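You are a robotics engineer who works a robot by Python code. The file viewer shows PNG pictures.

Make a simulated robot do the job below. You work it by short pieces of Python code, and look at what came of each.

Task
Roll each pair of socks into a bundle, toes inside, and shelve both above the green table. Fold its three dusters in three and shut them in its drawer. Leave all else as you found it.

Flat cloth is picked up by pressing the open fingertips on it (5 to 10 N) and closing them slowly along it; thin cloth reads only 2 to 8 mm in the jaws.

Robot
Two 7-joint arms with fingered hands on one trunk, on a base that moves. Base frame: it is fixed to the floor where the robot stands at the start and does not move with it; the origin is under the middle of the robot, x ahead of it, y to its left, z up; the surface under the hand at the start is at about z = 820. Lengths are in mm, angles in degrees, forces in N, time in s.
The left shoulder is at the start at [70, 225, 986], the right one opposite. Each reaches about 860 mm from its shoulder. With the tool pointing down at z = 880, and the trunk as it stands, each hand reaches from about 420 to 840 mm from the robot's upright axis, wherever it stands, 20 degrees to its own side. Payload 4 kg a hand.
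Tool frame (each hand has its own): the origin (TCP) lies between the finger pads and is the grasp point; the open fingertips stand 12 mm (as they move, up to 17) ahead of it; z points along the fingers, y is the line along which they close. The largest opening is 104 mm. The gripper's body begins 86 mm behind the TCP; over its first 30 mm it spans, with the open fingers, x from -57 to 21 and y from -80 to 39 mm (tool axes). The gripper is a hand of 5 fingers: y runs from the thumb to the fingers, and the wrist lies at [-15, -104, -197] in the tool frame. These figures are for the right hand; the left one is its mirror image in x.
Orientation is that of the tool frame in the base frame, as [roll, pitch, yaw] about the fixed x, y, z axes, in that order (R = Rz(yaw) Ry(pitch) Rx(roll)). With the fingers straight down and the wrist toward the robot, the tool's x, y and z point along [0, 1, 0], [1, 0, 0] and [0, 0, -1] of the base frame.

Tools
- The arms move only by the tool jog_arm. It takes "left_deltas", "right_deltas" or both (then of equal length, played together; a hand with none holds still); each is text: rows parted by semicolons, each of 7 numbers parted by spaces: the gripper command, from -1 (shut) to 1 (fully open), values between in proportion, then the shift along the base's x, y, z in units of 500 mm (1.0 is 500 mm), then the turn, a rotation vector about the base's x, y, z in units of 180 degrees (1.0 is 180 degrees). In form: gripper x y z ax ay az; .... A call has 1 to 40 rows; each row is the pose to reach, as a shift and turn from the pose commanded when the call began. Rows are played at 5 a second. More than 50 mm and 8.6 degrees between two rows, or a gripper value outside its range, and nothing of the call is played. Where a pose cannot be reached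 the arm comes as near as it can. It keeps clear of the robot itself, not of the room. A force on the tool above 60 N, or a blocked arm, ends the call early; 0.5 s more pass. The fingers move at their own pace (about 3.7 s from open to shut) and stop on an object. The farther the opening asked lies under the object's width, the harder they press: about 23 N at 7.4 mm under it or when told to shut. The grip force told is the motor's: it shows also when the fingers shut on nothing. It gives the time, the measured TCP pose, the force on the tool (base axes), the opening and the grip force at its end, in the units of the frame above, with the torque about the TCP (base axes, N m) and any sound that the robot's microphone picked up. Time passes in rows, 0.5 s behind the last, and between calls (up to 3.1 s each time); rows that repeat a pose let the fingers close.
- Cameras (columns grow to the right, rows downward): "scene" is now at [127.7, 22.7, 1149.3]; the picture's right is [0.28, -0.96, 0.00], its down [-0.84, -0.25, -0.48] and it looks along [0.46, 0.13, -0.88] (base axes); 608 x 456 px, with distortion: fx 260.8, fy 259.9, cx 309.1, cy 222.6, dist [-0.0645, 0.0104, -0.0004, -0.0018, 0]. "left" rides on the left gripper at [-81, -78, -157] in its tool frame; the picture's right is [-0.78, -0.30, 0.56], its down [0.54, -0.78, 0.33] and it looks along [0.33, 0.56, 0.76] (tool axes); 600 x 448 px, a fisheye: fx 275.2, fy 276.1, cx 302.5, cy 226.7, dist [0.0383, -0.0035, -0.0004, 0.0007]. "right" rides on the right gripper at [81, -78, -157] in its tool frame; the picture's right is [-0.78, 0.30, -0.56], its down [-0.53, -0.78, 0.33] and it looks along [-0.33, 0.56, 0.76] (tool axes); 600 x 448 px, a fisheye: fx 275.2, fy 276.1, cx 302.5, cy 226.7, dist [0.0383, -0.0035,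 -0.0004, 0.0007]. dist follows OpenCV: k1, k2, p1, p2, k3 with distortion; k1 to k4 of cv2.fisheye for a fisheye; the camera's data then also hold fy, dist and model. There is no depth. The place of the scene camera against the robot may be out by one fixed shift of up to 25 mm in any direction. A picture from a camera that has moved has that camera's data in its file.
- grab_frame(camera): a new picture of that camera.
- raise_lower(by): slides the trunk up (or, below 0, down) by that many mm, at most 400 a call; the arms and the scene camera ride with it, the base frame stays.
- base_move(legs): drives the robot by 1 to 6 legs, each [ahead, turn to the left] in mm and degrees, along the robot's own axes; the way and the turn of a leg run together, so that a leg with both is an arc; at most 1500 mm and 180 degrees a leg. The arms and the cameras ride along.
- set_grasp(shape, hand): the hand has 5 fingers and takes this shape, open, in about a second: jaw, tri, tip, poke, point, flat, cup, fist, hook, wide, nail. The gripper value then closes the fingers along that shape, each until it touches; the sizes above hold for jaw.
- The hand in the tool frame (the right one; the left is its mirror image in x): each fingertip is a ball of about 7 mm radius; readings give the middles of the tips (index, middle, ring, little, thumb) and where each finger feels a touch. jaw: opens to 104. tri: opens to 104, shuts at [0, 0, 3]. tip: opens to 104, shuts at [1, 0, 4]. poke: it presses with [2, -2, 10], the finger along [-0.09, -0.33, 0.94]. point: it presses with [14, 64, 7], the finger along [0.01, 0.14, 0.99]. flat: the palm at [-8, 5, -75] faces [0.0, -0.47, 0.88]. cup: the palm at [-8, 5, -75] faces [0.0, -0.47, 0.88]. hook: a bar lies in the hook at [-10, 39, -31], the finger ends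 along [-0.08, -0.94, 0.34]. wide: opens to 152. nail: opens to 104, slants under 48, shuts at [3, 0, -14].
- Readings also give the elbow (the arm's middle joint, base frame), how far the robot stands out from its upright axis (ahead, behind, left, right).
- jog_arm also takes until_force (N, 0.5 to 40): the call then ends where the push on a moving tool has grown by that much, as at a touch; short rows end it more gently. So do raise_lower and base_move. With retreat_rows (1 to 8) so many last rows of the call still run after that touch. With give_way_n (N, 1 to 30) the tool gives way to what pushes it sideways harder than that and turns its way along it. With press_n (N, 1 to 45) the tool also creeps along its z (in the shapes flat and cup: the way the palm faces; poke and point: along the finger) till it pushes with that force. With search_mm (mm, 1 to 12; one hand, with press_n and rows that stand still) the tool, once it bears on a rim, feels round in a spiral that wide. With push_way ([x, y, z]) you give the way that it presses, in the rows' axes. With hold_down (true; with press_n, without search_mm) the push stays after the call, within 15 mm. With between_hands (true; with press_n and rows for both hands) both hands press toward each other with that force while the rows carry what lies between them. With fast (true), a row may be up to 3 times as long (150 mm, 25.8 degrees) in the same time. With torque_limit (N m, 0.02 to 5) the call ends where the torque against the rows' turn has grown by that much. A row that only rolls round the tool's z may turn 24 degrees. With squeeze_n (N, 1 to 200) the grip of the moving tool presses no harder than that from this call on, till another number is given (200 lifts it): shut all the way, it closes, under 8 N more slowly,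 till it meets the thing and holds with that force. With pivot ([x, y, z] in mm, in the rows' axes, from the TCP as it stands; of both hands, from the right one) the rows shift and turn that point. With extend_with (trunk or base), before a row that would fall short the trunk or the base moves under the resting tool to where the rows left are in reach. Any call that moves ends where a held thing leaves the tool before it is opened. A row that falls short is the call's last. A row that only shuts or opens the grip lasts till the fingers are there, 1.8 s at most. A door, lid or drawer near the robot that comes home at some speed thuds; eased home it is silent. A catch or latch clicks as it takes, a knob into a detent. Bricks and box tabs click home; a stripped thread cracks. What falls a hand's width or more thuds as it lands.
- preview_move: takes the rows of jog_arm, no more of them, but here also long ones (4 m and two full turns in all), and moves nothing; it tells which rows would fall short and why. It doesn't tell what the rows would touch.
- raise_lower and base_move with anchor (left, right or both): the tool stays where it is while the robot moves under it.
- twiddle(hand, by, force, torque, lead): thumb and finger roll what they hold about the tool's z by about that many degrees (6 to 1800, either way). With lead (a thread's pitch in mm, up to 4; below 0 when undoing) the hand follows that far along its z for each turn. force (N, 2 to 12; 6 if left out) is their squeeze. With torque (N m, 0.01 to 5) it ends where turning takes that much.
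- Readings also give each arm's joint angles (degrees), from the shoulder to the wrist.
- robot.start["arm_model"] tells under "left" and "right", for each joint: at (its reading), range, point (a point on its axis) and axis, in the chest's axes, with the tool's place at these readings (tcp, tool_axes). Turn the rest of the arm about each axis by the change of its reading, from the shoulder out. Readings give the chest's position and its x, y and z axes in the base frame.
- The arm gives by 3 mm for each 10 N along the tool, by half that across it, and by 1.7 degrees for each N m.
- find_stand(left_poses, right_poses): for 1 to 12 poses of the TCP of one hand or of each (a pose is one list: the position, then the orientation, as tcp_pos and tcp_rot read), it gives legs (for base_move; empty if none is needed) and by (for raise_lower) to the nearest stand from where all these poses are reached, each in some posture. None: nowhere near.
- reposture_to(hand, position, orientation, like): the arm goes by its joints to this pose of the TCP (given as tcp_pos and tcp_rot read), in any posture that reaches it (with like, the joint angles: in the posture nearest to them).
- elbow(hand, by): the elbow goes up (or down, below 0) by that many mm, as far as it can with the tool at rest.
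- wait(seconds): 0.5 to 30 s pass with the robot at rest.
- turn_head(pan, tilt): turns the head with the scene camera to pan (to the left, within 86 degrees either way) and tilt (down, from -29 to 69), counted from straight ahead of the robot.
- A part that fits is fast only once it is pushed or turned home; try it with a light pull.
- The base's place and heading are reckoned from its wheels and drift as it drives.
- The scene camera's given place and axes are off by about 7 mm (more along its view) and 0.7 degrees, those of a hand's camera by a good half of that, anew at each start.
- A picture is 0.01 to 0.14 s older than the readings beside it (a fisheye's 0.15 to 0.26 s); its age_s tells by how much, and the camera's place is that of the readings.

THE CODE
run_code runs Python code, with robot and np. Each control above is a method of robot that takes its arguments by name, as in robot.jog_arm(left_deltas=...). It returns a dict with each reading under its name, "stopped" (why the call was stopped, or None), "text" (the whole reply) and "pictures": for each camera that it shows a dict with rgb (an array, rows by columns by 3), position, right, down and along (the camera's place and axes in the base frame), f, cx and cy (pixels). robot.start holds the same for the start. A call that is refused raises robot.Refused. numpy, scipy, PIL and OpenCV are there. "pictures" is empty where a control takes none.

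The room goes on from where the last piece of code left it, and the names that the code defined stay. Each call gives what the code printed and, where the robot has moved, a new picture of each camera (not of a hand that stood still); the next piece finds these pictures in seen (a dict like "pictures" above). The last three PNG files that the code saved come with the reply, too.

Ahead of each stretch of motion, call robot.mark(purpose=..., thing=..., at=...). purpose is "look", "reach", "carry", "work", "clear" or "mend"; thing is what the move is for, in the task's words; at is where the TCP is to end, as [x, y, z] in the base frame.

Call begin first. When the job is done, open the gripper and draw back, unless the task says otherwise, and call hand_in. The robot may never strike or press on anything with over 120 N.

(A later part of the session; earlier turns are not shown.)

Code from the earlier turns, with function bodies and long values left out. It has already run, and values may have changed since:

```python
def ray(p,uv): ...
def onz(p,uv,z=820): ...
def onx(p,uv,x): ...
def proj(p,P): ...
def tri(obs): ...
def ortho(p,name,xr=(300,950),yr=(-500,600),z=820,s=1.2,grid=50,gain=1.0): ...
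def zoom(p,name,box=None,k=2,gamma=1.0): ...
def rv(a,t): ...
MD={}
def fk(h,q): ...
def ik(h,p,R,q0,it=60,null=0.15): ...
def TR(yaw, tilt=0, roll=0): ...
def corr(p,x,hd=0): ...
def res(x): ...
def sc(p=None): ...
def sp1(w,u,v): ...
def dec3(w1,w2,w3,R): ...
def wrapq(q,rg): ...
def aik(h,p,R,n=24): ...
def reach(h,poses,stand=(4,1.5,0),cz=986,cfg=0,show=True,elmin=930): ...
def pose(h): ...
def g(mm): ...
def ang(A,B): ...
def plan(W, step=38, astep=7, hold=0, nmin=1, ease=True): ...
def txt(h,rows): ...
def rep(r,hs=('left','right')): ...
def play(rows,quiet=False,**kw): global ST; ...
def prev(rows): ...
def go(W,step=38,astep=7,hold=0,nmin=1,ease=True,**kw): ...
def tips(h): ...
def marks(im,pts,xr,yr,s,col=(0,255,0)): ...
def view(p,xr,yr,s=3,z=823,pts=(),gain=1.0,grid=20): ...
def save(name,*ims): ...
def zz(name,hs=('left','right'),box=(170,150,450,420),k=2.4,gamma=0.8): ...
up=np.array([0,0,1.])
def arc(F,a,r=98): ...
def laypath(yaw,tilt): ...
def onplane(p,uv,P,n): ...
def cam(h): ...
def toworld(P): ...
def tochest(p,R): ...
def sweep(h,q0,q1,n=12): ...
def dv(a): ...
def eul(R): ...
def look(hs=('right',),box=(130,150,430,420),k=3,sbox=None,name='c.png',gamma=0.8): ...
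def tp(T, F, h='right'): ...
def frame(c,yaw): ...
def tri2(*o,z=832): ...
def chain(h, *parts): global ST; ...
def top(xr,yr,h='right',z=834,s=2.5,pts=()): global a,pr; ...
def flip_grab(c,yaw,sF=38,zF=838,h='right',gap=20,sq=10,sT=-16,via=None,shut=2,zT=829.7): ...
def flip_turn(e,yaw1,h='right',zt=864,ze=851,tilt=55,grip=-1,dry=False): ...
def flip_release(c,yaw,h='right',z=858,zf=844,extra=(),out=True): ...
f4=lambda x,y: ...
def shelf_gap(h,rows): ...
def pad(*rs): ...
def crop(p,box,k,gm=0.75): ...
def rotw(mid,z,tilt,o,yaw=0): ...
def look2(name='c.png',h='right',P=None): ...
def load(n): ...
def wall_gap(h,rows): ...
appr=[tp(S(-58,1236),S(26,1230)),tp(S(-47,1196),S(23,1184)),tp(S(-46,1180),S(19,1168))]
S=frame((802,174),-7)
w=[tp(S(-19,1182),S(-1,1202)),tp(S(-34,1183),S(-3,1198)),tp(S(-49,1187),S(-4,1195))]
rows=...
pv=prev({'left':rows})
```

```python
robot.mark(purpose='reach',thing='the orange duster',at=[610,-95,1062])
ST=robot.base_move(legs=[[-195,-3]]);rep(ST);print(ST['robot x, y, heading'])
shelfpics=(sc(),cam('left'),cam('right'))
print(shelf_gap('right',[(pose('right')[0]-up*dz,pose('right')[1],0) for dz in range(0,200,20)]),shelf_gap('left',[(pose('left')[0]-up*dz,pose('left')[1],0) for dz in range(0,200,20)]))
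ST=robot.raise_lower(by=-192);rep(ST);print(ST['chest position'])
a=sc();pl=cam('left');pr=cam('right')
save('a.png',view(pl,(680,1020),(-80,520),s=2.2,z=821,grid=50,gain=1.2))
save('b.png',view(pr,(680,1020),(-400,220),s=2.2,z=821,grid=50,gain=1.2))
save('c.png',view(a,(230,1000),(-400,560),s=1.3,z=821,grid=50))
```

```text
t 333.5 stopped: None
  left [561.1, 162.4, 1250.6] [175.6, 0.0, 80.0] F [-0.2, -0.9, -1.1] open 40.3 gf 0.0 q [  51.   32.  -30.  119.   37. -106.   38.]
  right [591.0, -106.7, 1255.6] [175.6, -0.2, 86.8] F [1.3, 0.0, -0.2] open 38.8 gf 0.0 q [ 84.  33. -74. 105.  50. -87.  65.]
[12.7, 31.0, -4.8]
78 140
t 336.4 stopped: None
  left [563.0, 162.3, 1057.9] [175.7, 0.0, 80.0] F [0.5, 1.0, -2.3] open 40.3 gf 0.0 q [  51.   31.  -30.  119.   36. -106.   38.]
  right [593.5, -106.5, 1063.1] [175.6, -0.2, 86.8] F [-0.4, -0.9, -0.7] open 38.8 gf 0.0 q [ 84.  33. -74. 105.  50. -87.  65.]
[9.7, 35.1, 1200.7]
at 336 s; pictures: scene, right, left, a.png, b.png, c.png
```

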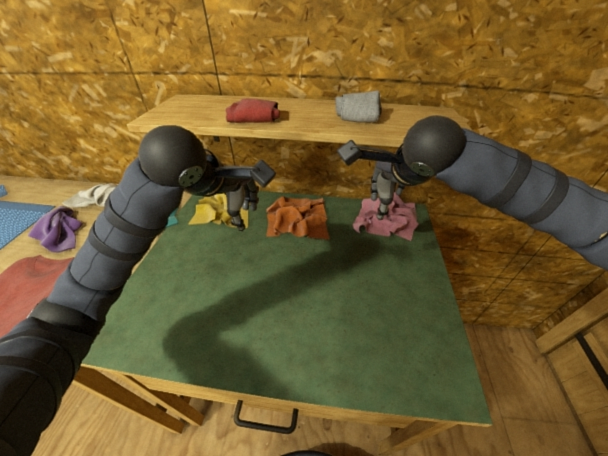

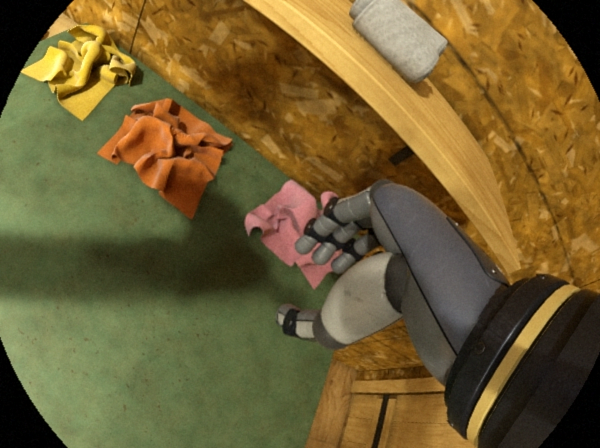

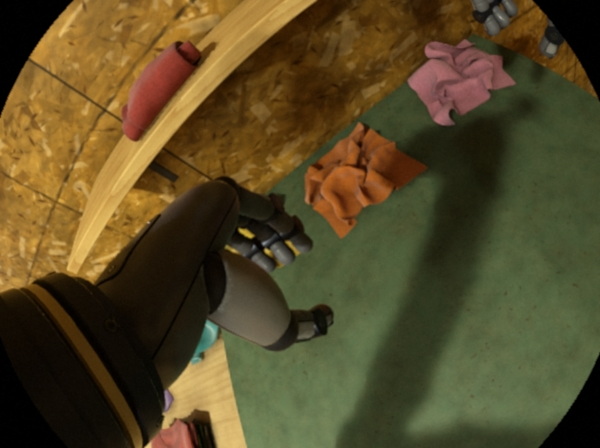

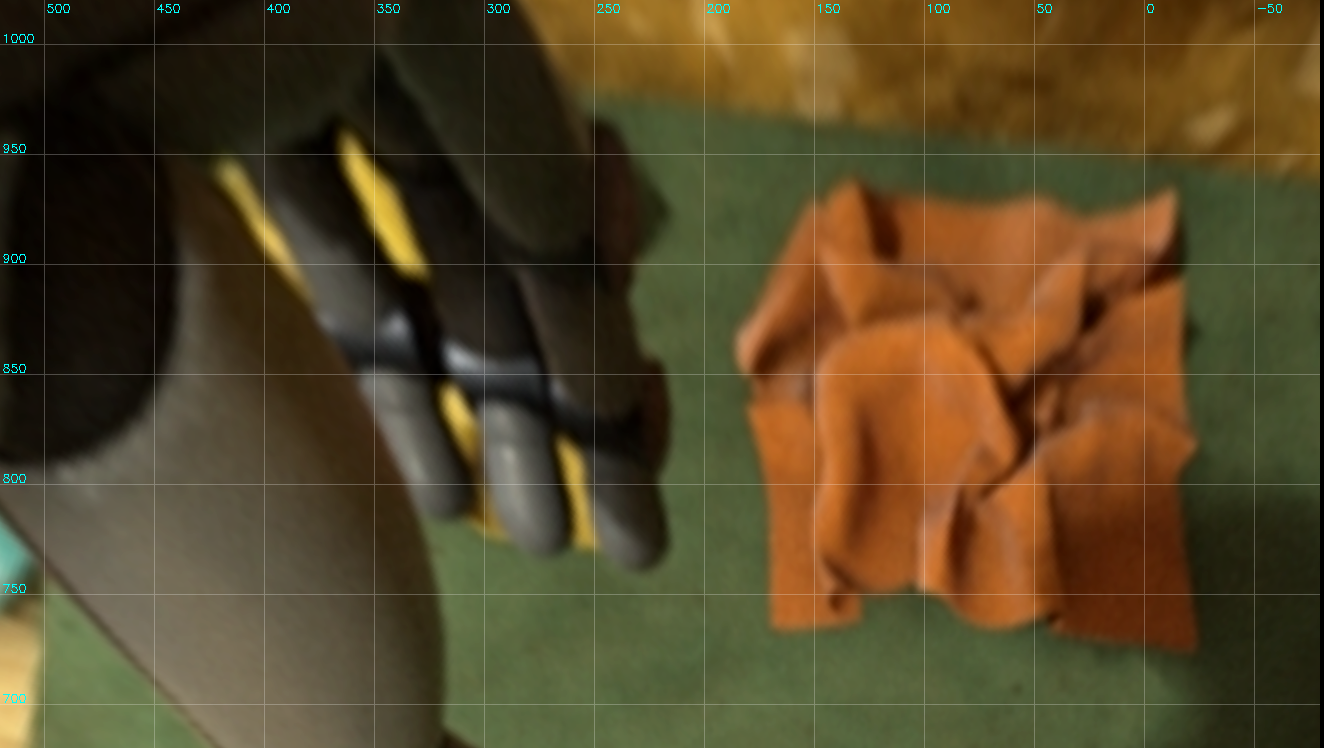

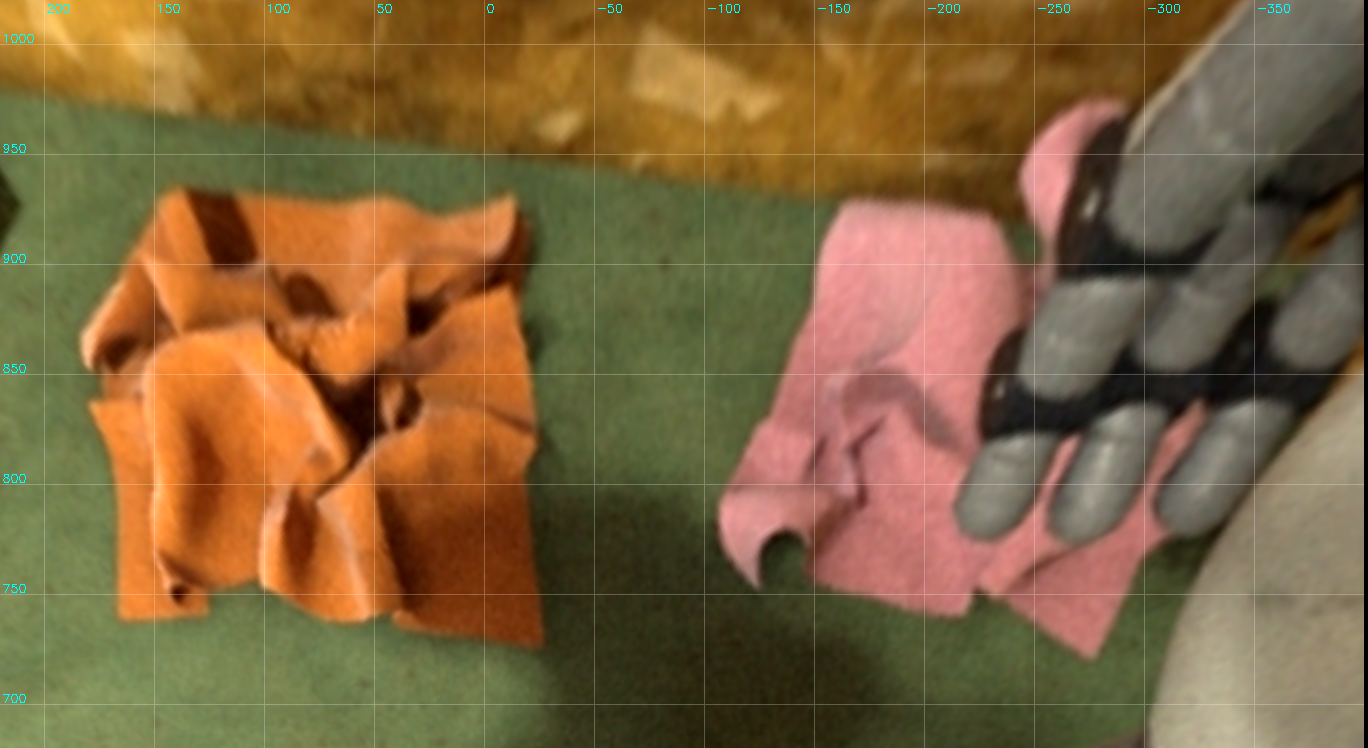

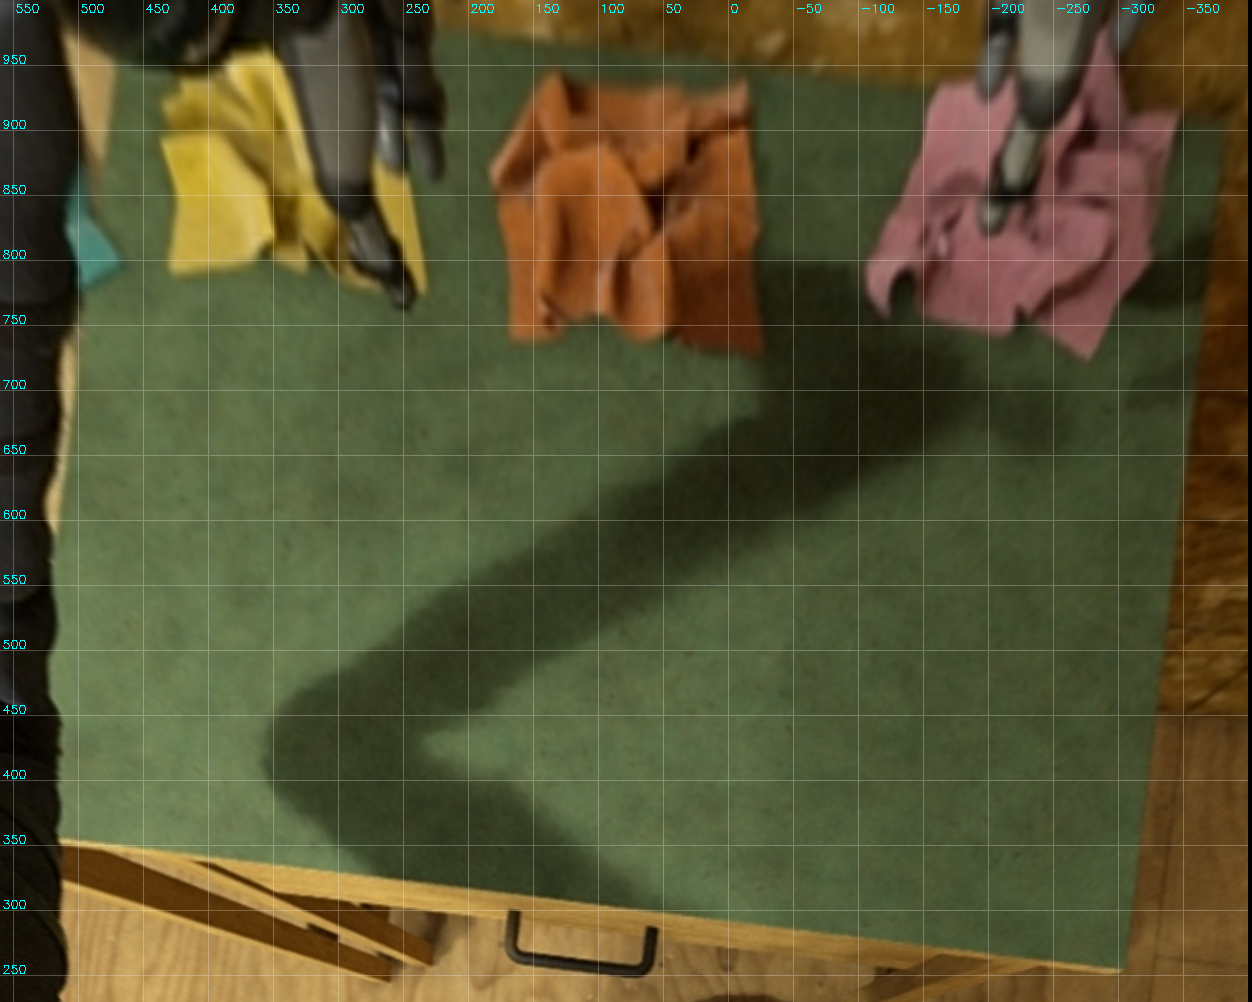

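```python
a=sc();pl=cam('left');pr=cam('right')
zoom(a,'a.png',None,2,0.8)
save('b.png',crop(pl,(0,0,600,448),1.5),crop(pr,(0,0,600,448),1.5))
save('c.png',view(a,(230,1020),(-420,600),s=1.2,z=821,grid=50))
print(ST['text'])
```

```text
time_s: 336.4
left_tcp_pos: [563.0, 162.3, 1057.9]
left_tcp_rot: [175.7, 0.0, 80.0]
left_ft_force: [0.5, 1.0, -2.3]
left_ft_torque: [-0.25, -0.25, 0.06]
left_opening: 40.3
left_grip_force: 0.0
left_shape: jaw
left_fingertips: [[-6.0, 26.6, 4.9], [11.2, 26.9, 3.7], [28.6, 28.7, 0.0], [43.5, 28.9, -11.8], [0.1, -28.0, 2.8]]
left_joint angles: [50.7, 31.4, -30.1, 119.4, 36.5, -106.0, 38.4]
left_elbow: [344.0, 397.0, 1033.0]
right_tcp_pos: [593.5, -106.5, 1063.1]
right_tcp_rot: [175.6, -0.2, 86.8]
right_ft_force: [-0.4, -0.9, -0.7]
right_ft_torque: [0.0, -0.02, 0.05]
right_opening: 38.8
right_grip_force: 0.0
right_shape: jaw
right_fingertips: [[5.7, 27.7, 3.8], [-11.0, 26.5, 4.6], [-27.1, 27.7, -0.3], [-42.8, 29.3, -12.0], [0.2, -27.8, 3.1]]
right_joint angles: [84.3, 33.1, -73.8, 104.6, 50.5, -87.1, 65.3]
right_elbow: [333.0, -382.0, 1178.0]
trunk travel left (down, up): [-696.0, 244.0]
robot x, y, heading: [12.7, 31.0, -4.8]
stands out: [650.0, 270.0, 460.0, 460.0]
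chest position: [9.7, 35.1, 1200.7]
chest axes: [[0.9966, -0.0827, 0.0002], [0.0827, 0.9966, 0.0], [-0.0002, 0.0001, 1.0]]
head pan, tilt: [5.1, 42.0]
at 336 s; pictures: a.png, b.png, c.png
```

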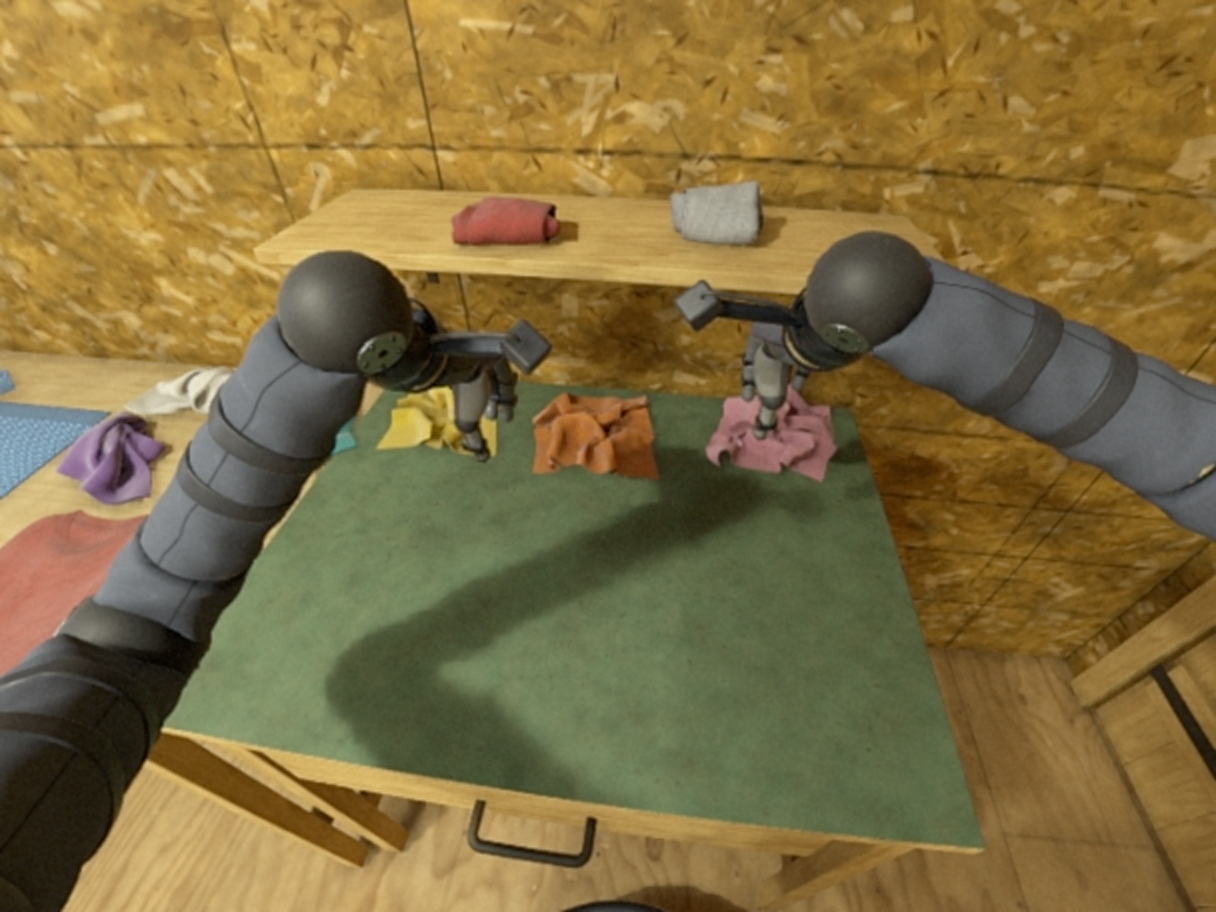

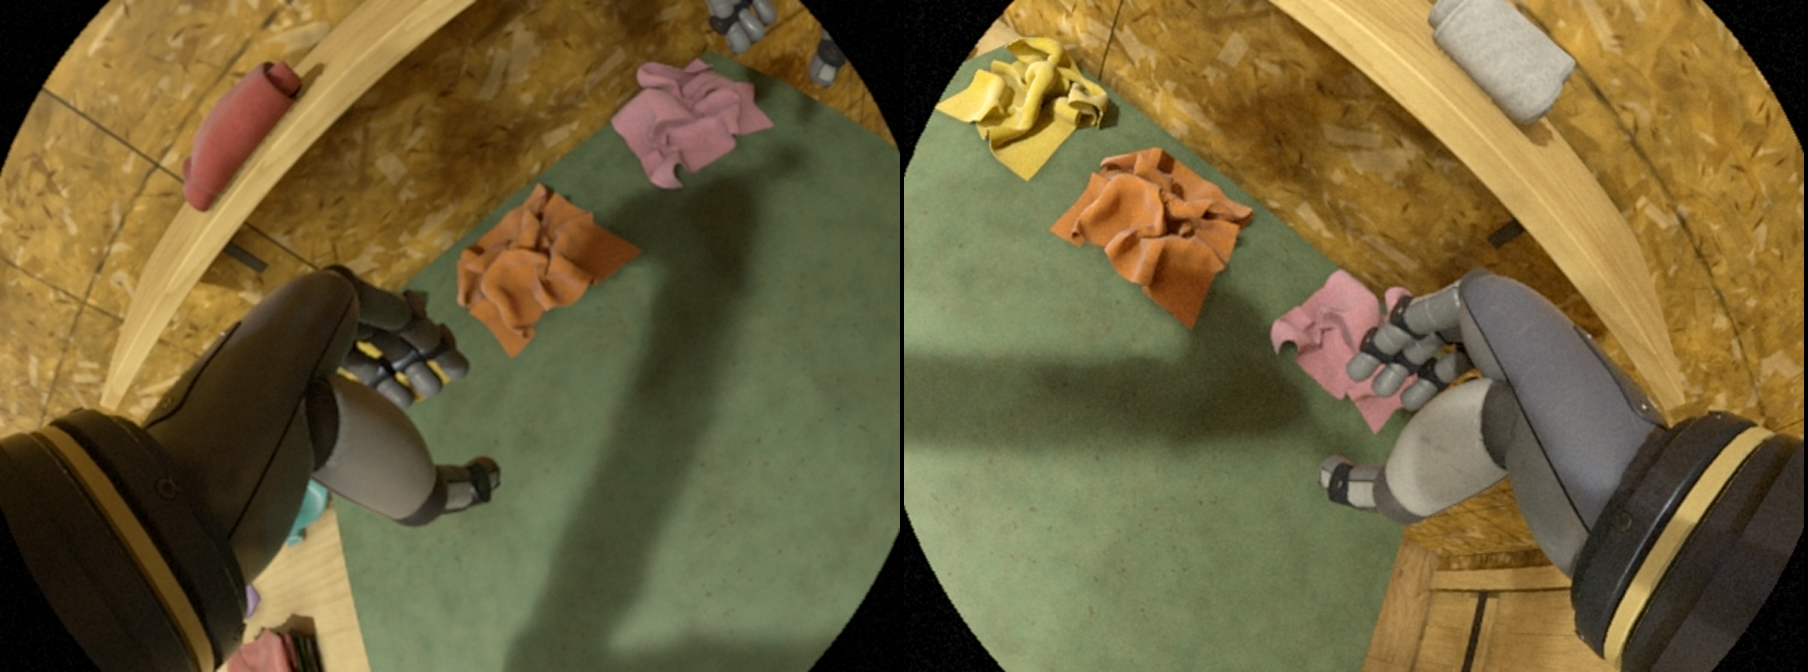

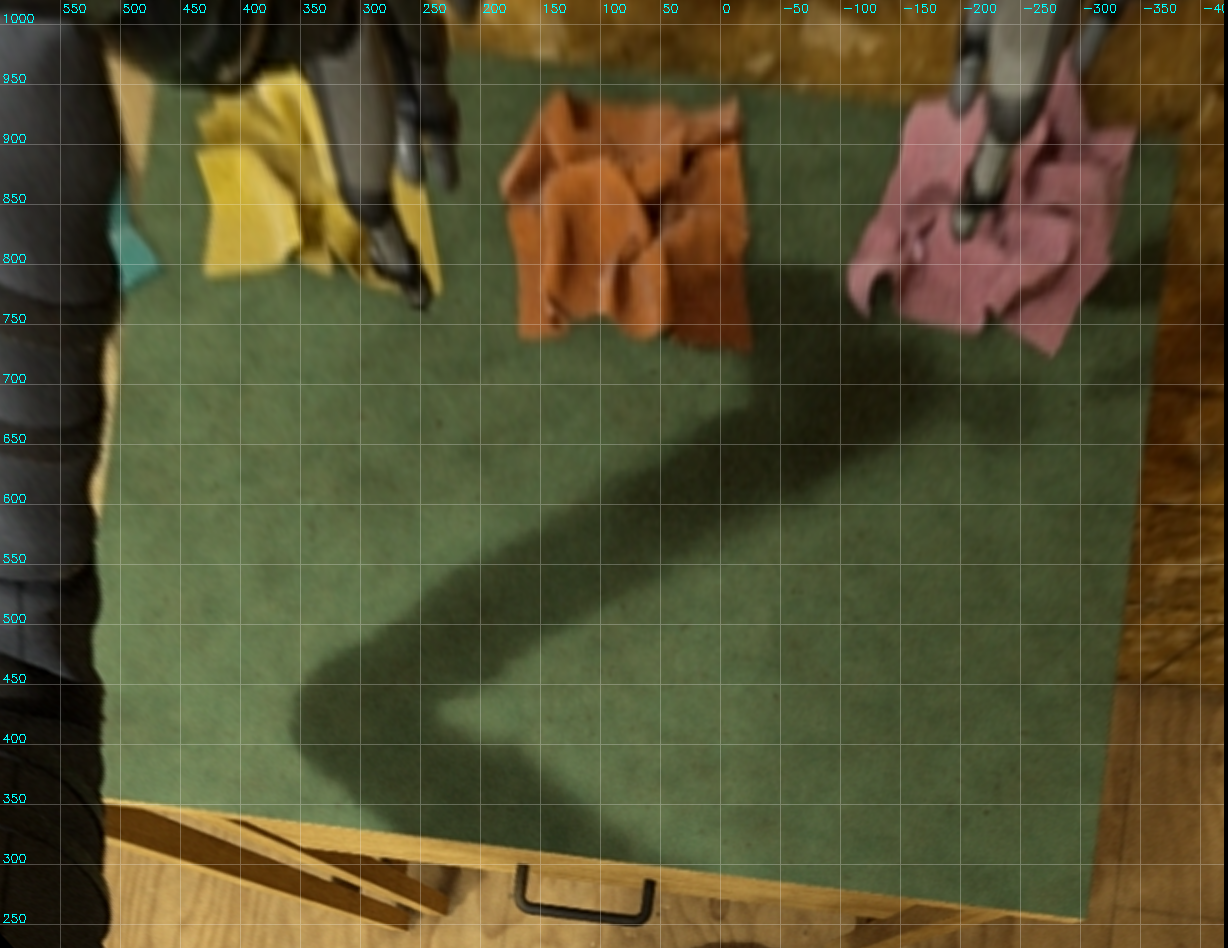

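```python
xr=(690,970);yr=(-70,220)
save('a.png',view(pl,xr,yr,s=3,z=821,grid=20,gain=1.3),view(pr,xr,yr,s=3,z=821,grid=20))
save('b.png',crop(pl,(295,115,435,245),6),crop(pr,(90,90,240,225),6))
```

```text
at 336 s; pictures: a.png, b.png
```

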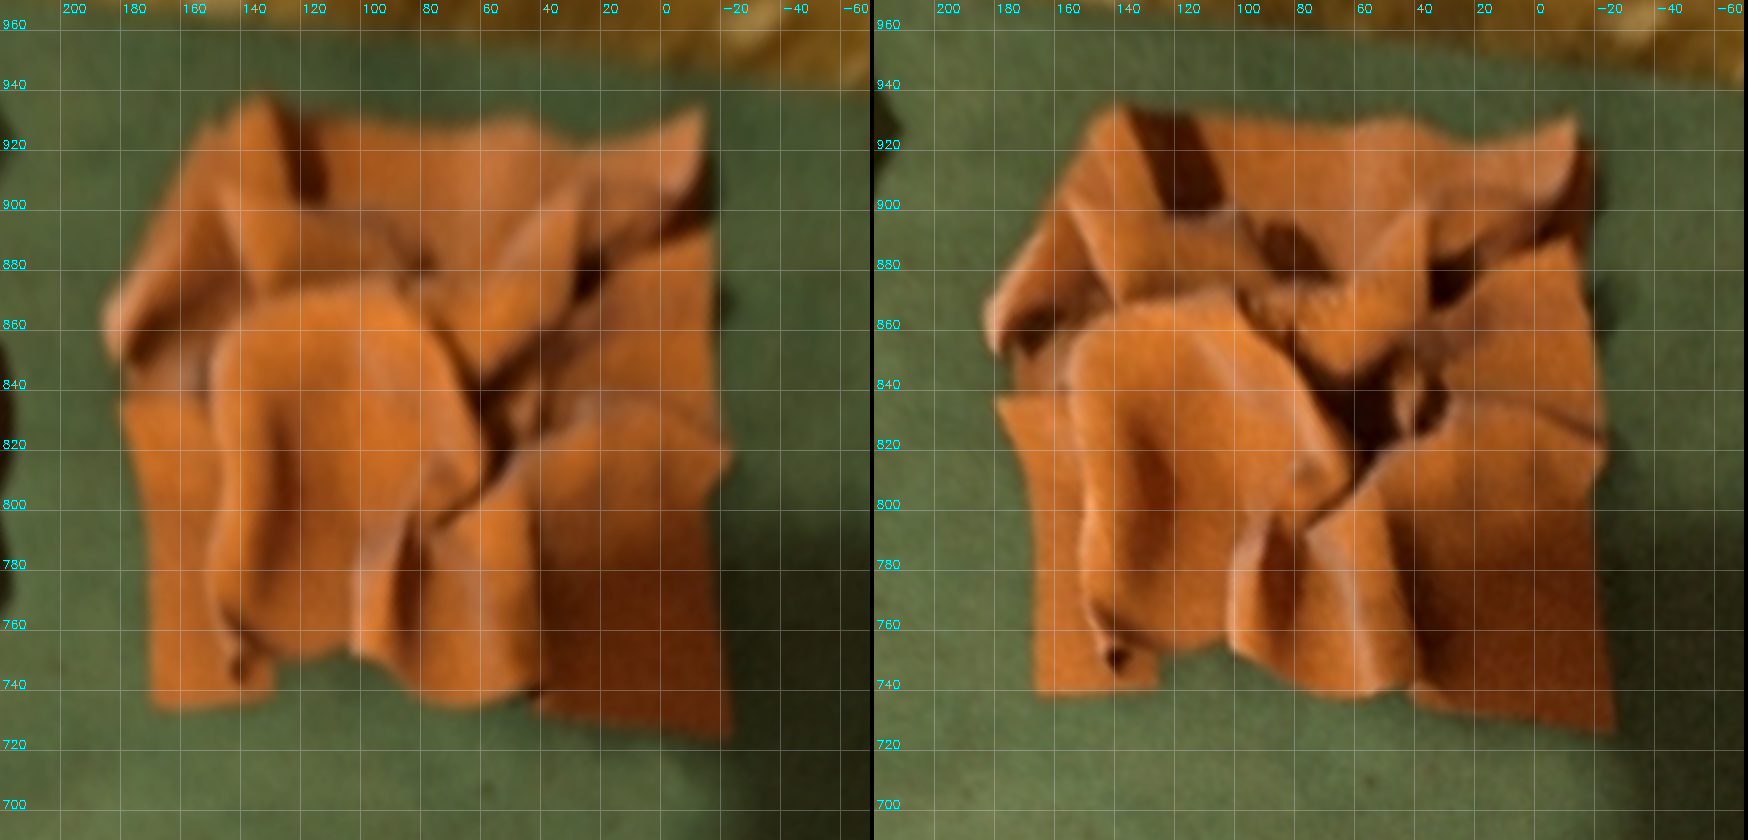

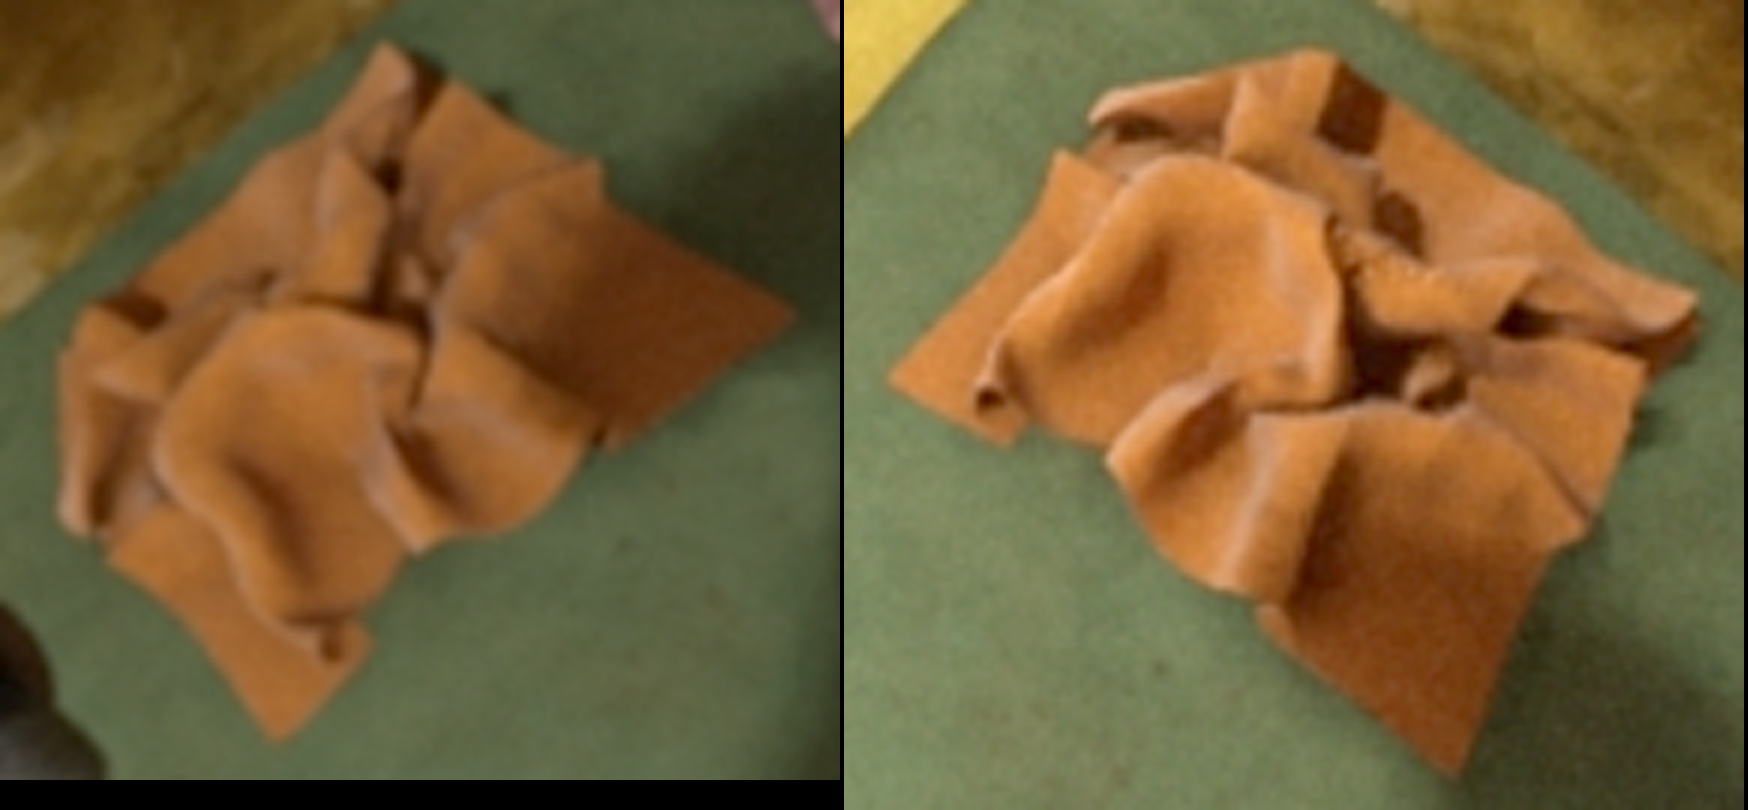

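```python
xr=(690,970);yr=(-370,-80)
save('a.png',view(pl,xr,yr,s=3,z=821,grid=20,gain=1.3),view(pr,xr,yr,s=3,z=821,grid=20))
save('b.png',crop(pl,(400,30,525,135),7),crop(pr,(235,170,375,295),6))
save('c.png',view(pr,(740,1020),(200,500),s=3,z=821,grid=20),crop(pr,(15,15,150,130),7))
```

```text
at 336 s; pictures: a.png, b.png, c.png
```

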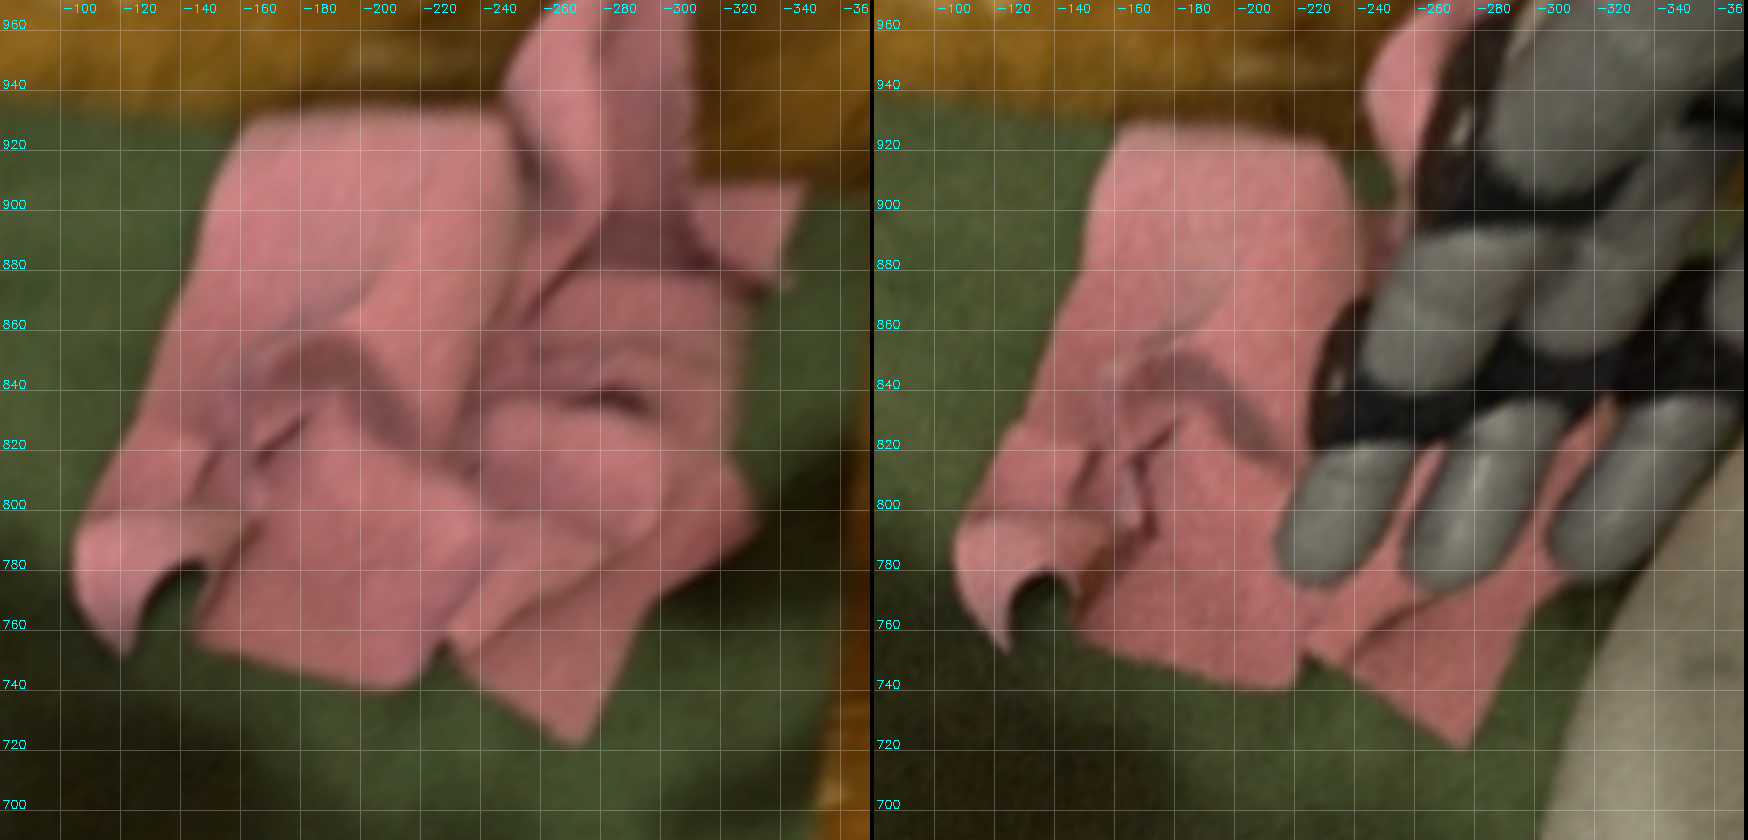

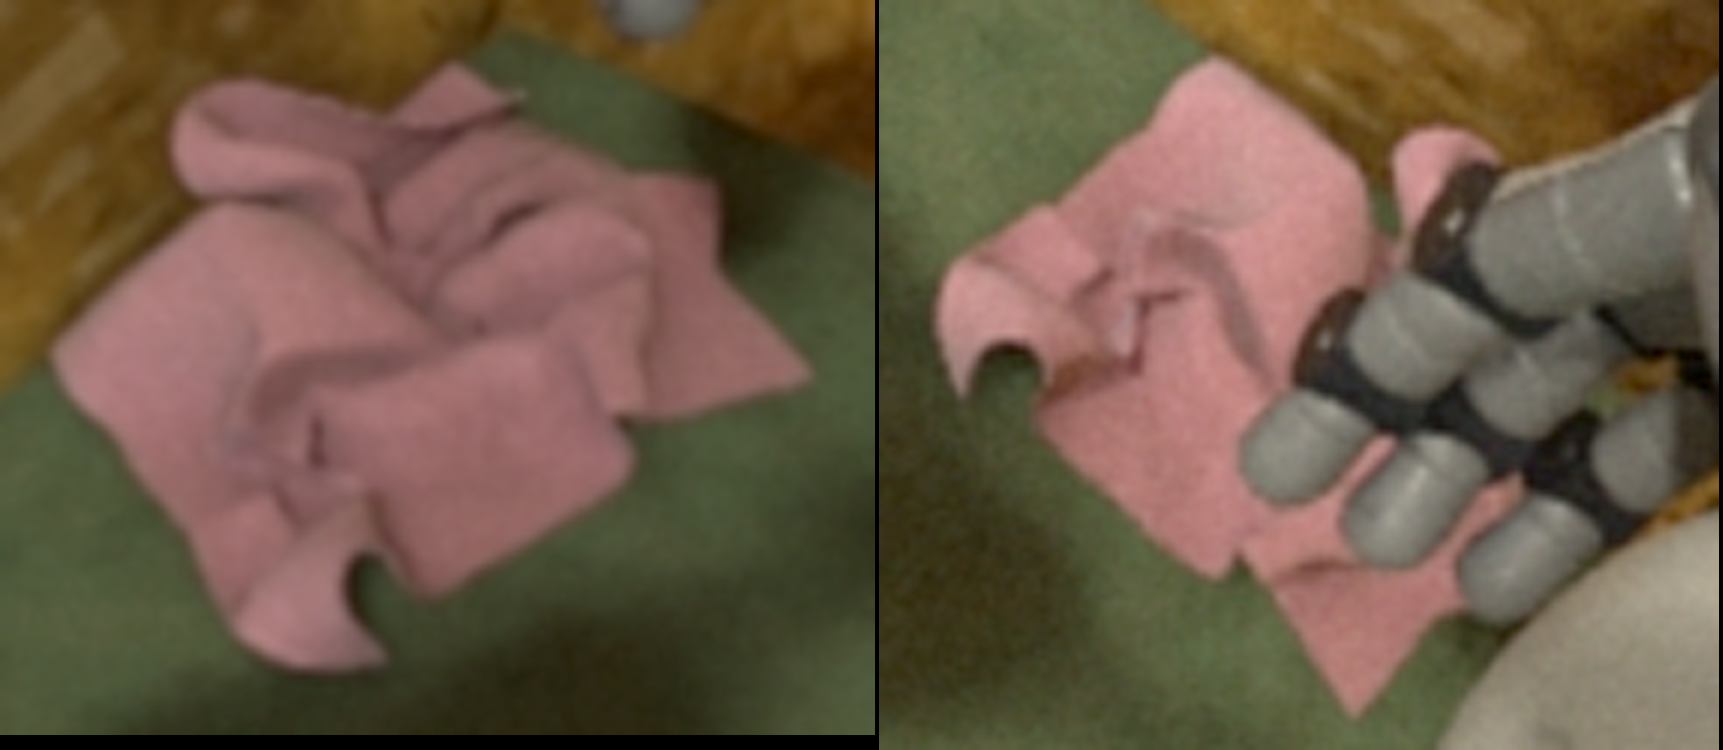

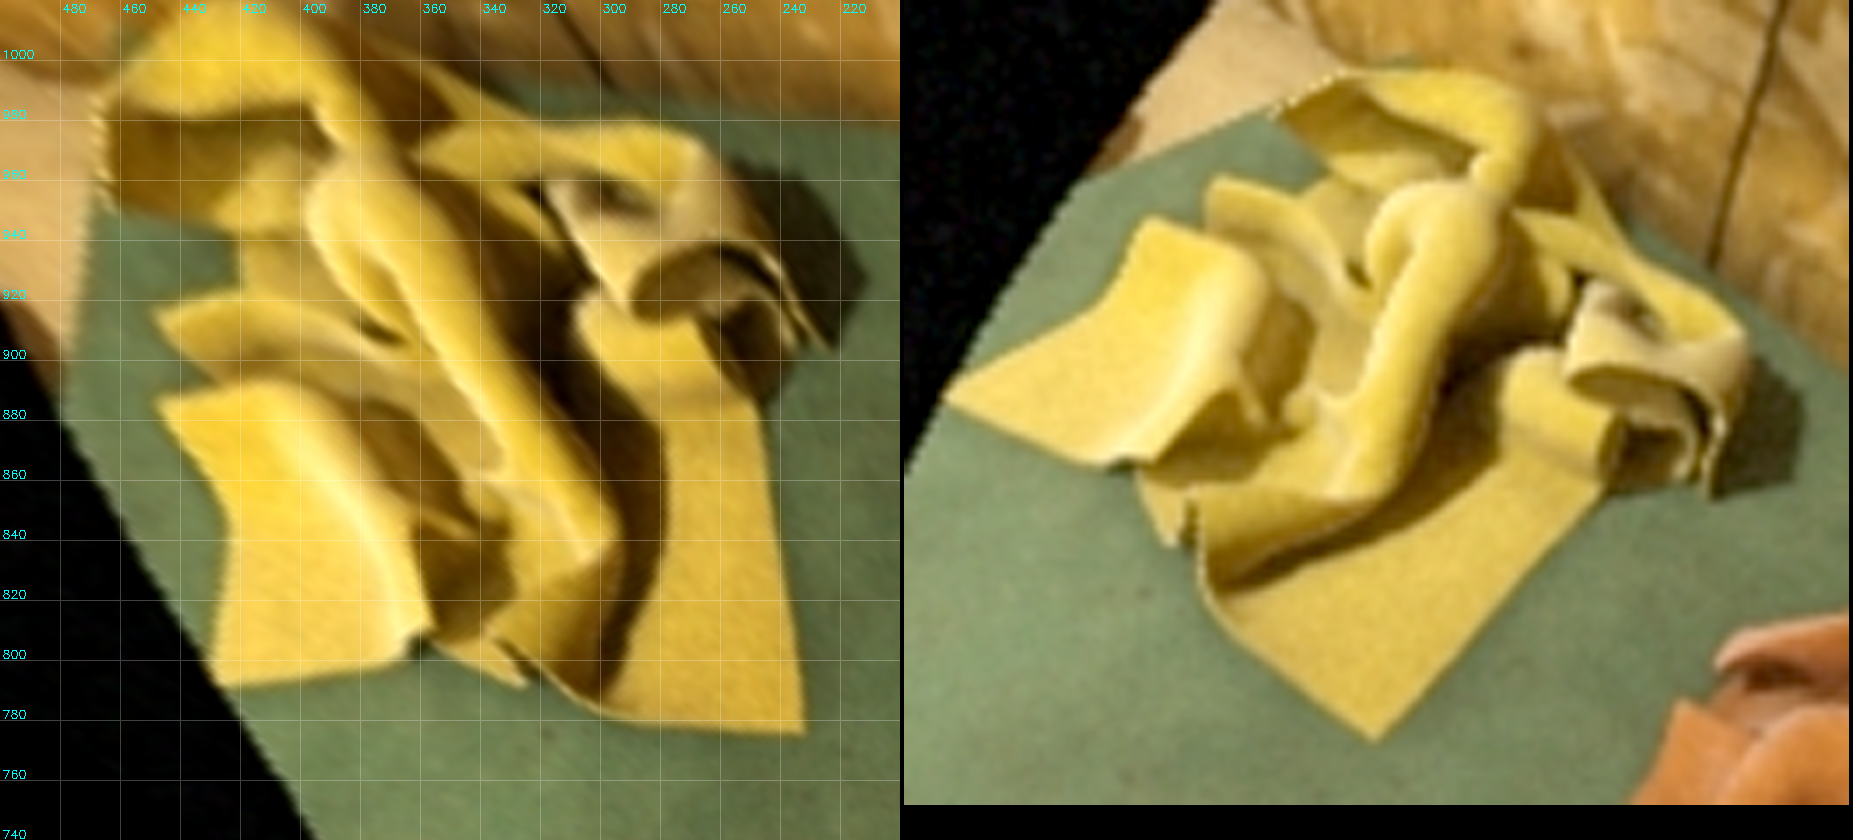

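```python
TY=-6.7;TB=frame((304,112),TY)   # TB(depth,z,lateral)
def tb(p):
    v=np.array(p,float)[:2]-np.array([304,112.]);return np.array([v@dv(TY)[:2],v@dv(TY+90)[:2]]).round(1)
def arc(st,legs):
    x,y,h=st
    for d,t in legs:
        c=d*(np.sinc(t/360));x+=c*np.cos(np.radians(h+t/2));y+=c*np.sin(np.radians(h+t/2));h+=t
    return np.array([x,y,h])
print(MD['right']['rg'].T, MD['left']['rg'].T)
# arch of the pink corner
def o2p(p,xy): return proj(p,[xy[0],xy[1],821])[0]
for nm,l,r in [('tip',(752,-121),(752,-124)),('apex',(783,-144),(780,-137)),('leftedge',(786,-105),(786,-106)),('foot',(756,-145),(757,-146)),('kink',(828,-128),(828,-127)),('rc',(722,-273),(721,-276))]:
    print(nm,tri([(pl,o2p(pl,l)),(pr,o2p(pr,r))]))
st0=np.array(ST['robot x, y, heading']);st1=arc(st0,[[130,-13]]);print(st1,tb(st1))
for cz in (1200,1130):
    print('cz',cz)
    reach('left',[((770,-128,835),TR(y)) for y in (-60,-80,-100)],st1,cz)
    reach('right',[((747,-268,835),TR(16))],st1,cz)
    st2=arc(st1,[[-270,11]]);print(st2,tb(st2))
    for d,z in [(235,1130),(130,1010),(35,915),(125,840),(215,835),(45,840)]:
        print(d,z,reach('left',[(TB(d,z,-165+130),TR(TY-y)) for y in (45,80)],st2,cz,show=False),reach('right',[(TB(d,z,-165-130),TR(TY+y)) for y in (45,-45)],st2,cz,show=False))
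```

```text
[[ -66.  -23. -147.    2. -164. -115. -172.]
 [ 170.  147.  147.  144.  164.  115.  172.]] [[ -66.  -23. -147.    2. -164. -115. -172.]
 [ 170.  147.  147.  144.  164.  115.  172.]]
tip (array([ 758.4, -126.3,  811.7]), [0.5, 0.5])
apex (array([ 765.2, -130.7,  842.4]), [0.1, 0.1])
leftedge (array([ 788.4, -106.6,  817.9]), [0.1, 0.1])
foot (array([ 759. , -147.2,  817.4]), [0.3, 0.3])
kink (array([ 825.3, -126.2,  824.1]), [0.2, 0.2])
rc (array([ 726.7, -281.3,  812.5]), [1.0, 1.0])
[139.9   5.6 -17.8] [-150.6 -124.8]
cz 1200
left [ 770 -128  835] d 539 q [ 73.  27. -93.  73.  74. -39.   8.] margin 50 elbow [ 588.  234. 1112.]
left [ 770 -128  835] d 567 q [ 73.  25. -91.  63. 100. -43. -33.] margin 48 elbow [ 588.  220. 1110.]
left [ 770 -128  835] d 601 q [ 73.  18. -88.  48. 114. -57. -66.] margin 41 elbow [ 588.  184. 1107.]
right [ 747 -268  835] d 550 q [ 71.  25. -89.  69.  65. -42.  17.] margin 48 elbow [ 374. -435. 1101.]
[-123.5   63.    -6.8] [-418.9  -98.5]
235 1130 [49, 41] [46, 28]
130 1010 [40, 54] [39, 25]
35 915 [22, 33] [21, 19]
125 840 [46, 56] [46, 30]
215 835 [51, 43] [63, 37]
45 840 [29, 41] [29, 25]
cz 1130
left [ 770 -128  835] d 522 q [ 73.  29. -80.  78.  71. -52.   8.] margin 52 elbow [ 587.  245. 1046.]
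left [ 770 -128  835] d 551 q [ 83.  27. -95.  69. 104. -46. -28.] margin 50 elbow [ 597.  232. 1089.]
left [ 770 -128  835] d 586 q [ 82.  22. -93.  55. 119. -58. -60.] margin 45 elbow [ 598.  200. 1083.]
right [ 747 -268  835] d 532 q [ 78.  27. -88.  75.  69. -49.  19.] margin 50 elbow [ 375. -449. 1067.]
[-123.5   63.    -6.8] [-418.9  -98.5]
235 1130 [46, 34] [46, 24]
130 1010 [42, 50] [41, 26]
35 915 [19, 31] [19, 16]
125 840 [41, 55] [41, 25]
215 835 [53, 47] [63, 32]
45 840 [24, 36] [23, 21]
at 336 s; pictures: none, as the robot has not moved
```

```python
def rel(p,R,sa,sb):
    # pose that, riding with the base from stand sa to sb, ends at (p,R)
    Q=rv([0,0,1],np.radians(sa[2]-sb[2]));a_=np.array([sa[0],sa[1],0]);b_=np.array([sb[0],sb[1],0])
    return a_+Q@(np.array(p,float)-b_),Q@R
def arm_gap(h,p,R,el):
    sx=1 if h=='right' else -1;w=p+R@np.array([-15*sx,-104,-197.]);best=1e9
    for t in np.linspace(0,1,15):
        q=w+(np.array(el)-w)*t;dx=max(0,(718+0.118*q[1])-q[0]);dz=max(0,1141-q[2],q[2]-1158);dy=max(0,q[1]-470,-345-q[1])
        best=min(best,np.sqrt(dx*dx+dz*dz+dy*dy)-(44+10*t))
    return round(best)
for fw in (50,70,90):
    st1=arc(st0,[[fw,-12]]);print(st1,tb(st1))
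    reach('left',[((772,-128,835),TR(y)) for y in (-80,-100)],st1,1200)
    reach('right',[((747,-268,835),TR(16))],st1,1200)
st1=arc(st0,[[90,-12]])
HL=rel((765,-128,885),TR(-90),st0,st1);HR=rel((742,-269,880),TR(16),st0,st1)
print(HL[0],eul(HL[1]),HR[0],eul(HR[1]))
rows=plan({'left':[(HL[0],HL[1],g(50))],'right':[(HR[0],HR[1],g(30))]})
pv=prev(rows);print([(shelf_gap(h,rows[h])) for h in rows])
def hh_gap(rl,rr):
    def B(h,p,R):
        sx=1 if h=='right' else -1
        L=[((-15*sx,-104,-197),44),((81*sx,-78,-157),26),((40*sx,-85,-165),20),((-15*sx,-50,-135),42),((0,15,-88),26),((-35*sx,15,-88),26),((-35*sx,-40,-110),28),((0,35,-35),16),((-40*sx,35,-40),14),((0,-40,-45),18),((0,25,0),10),((0,-25,0),10)]
        return np.array([p+R@np.array(c,float) for c,_ in L]),np.array([r for _,r in L])
    best=1e9
    for a_,b_ in zip(rl,rr):
        A,ra=B('left',a_[0],a_[1]);C,rc=B('right',b_[0],b_[1])
        best=min(best,(np.linalg.norm(A[:,None]-C[None],axis=2)-ra[:,None]-rc[None]).min())
    return round(best)
print('hands',hh_gap(rows['left'],rows['right']))
```

```text
[ 61.7  21.6 -16.8] [-230.1 -118. ]
left [ 772 -128  835] none d=648
left [ 772 -128  835] none d=683
right [ 747 -268  835] d 622 q [ 73.  10. -85.  35.  84. -41. -10.] margin 33 elbow [ 350. -341. 1104.]
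[ 81.3  17.9 -16.8] [-210.2 -119.4]
left [ 772 -128  835] d 629 q [ 66.   6. -55.  29.  80. -60. -55.] margin 27 elbow [ 508.  140. 1078.]
left [ 772 -128  835] none d=664
right [ 747 -268  835] d 603 q [ 72.  15. -86.  47.  78. -41.  -1.] margin 38 elbow [ 355. -374. 1102.]
[100.9  14.2 -16.8] [-190.3 -120.9]
left [ 772 -128  835] d 611 q [ 73.  15. -87.  43. 107. -48. -47.] margin 38 elbow [ 544.  179. 1106.]
left [ 772 -128  835] none d=645
right [ 747 -268  835] d 584 q [ 72.  20. -87.  56.  73. -41.   7.] margin 43 elbow [ 361. -399. 1101.]
[691.8  30.  885. ] [180.0, 0.0, 12.000000000000004] [ 698.6 -112.7  880. ] [180.0, 0.0, 117.99999999999999]
12 rows: every row is in reach
left fingertips at the last pose, as now bent (base frame): [[692.0, 2.0, 881.0], [708.0, 6.0, 881.0], [725.0, 9.0, 885.0], [740.0, 11.0, 897.0], [686.0, 57.0, 882.0]]
right fingertips at the last pose, as now bent (base frame): [[719.0, -95.0, 875.0], [727.0, -110.0, 875.0], [735.0, -125.0, 879.0], [744.0, -137.0, 891.0], [674.0, -126.0, 877.0]]
[33, 50]
hands 65
at 336 s; pictures: scene
```

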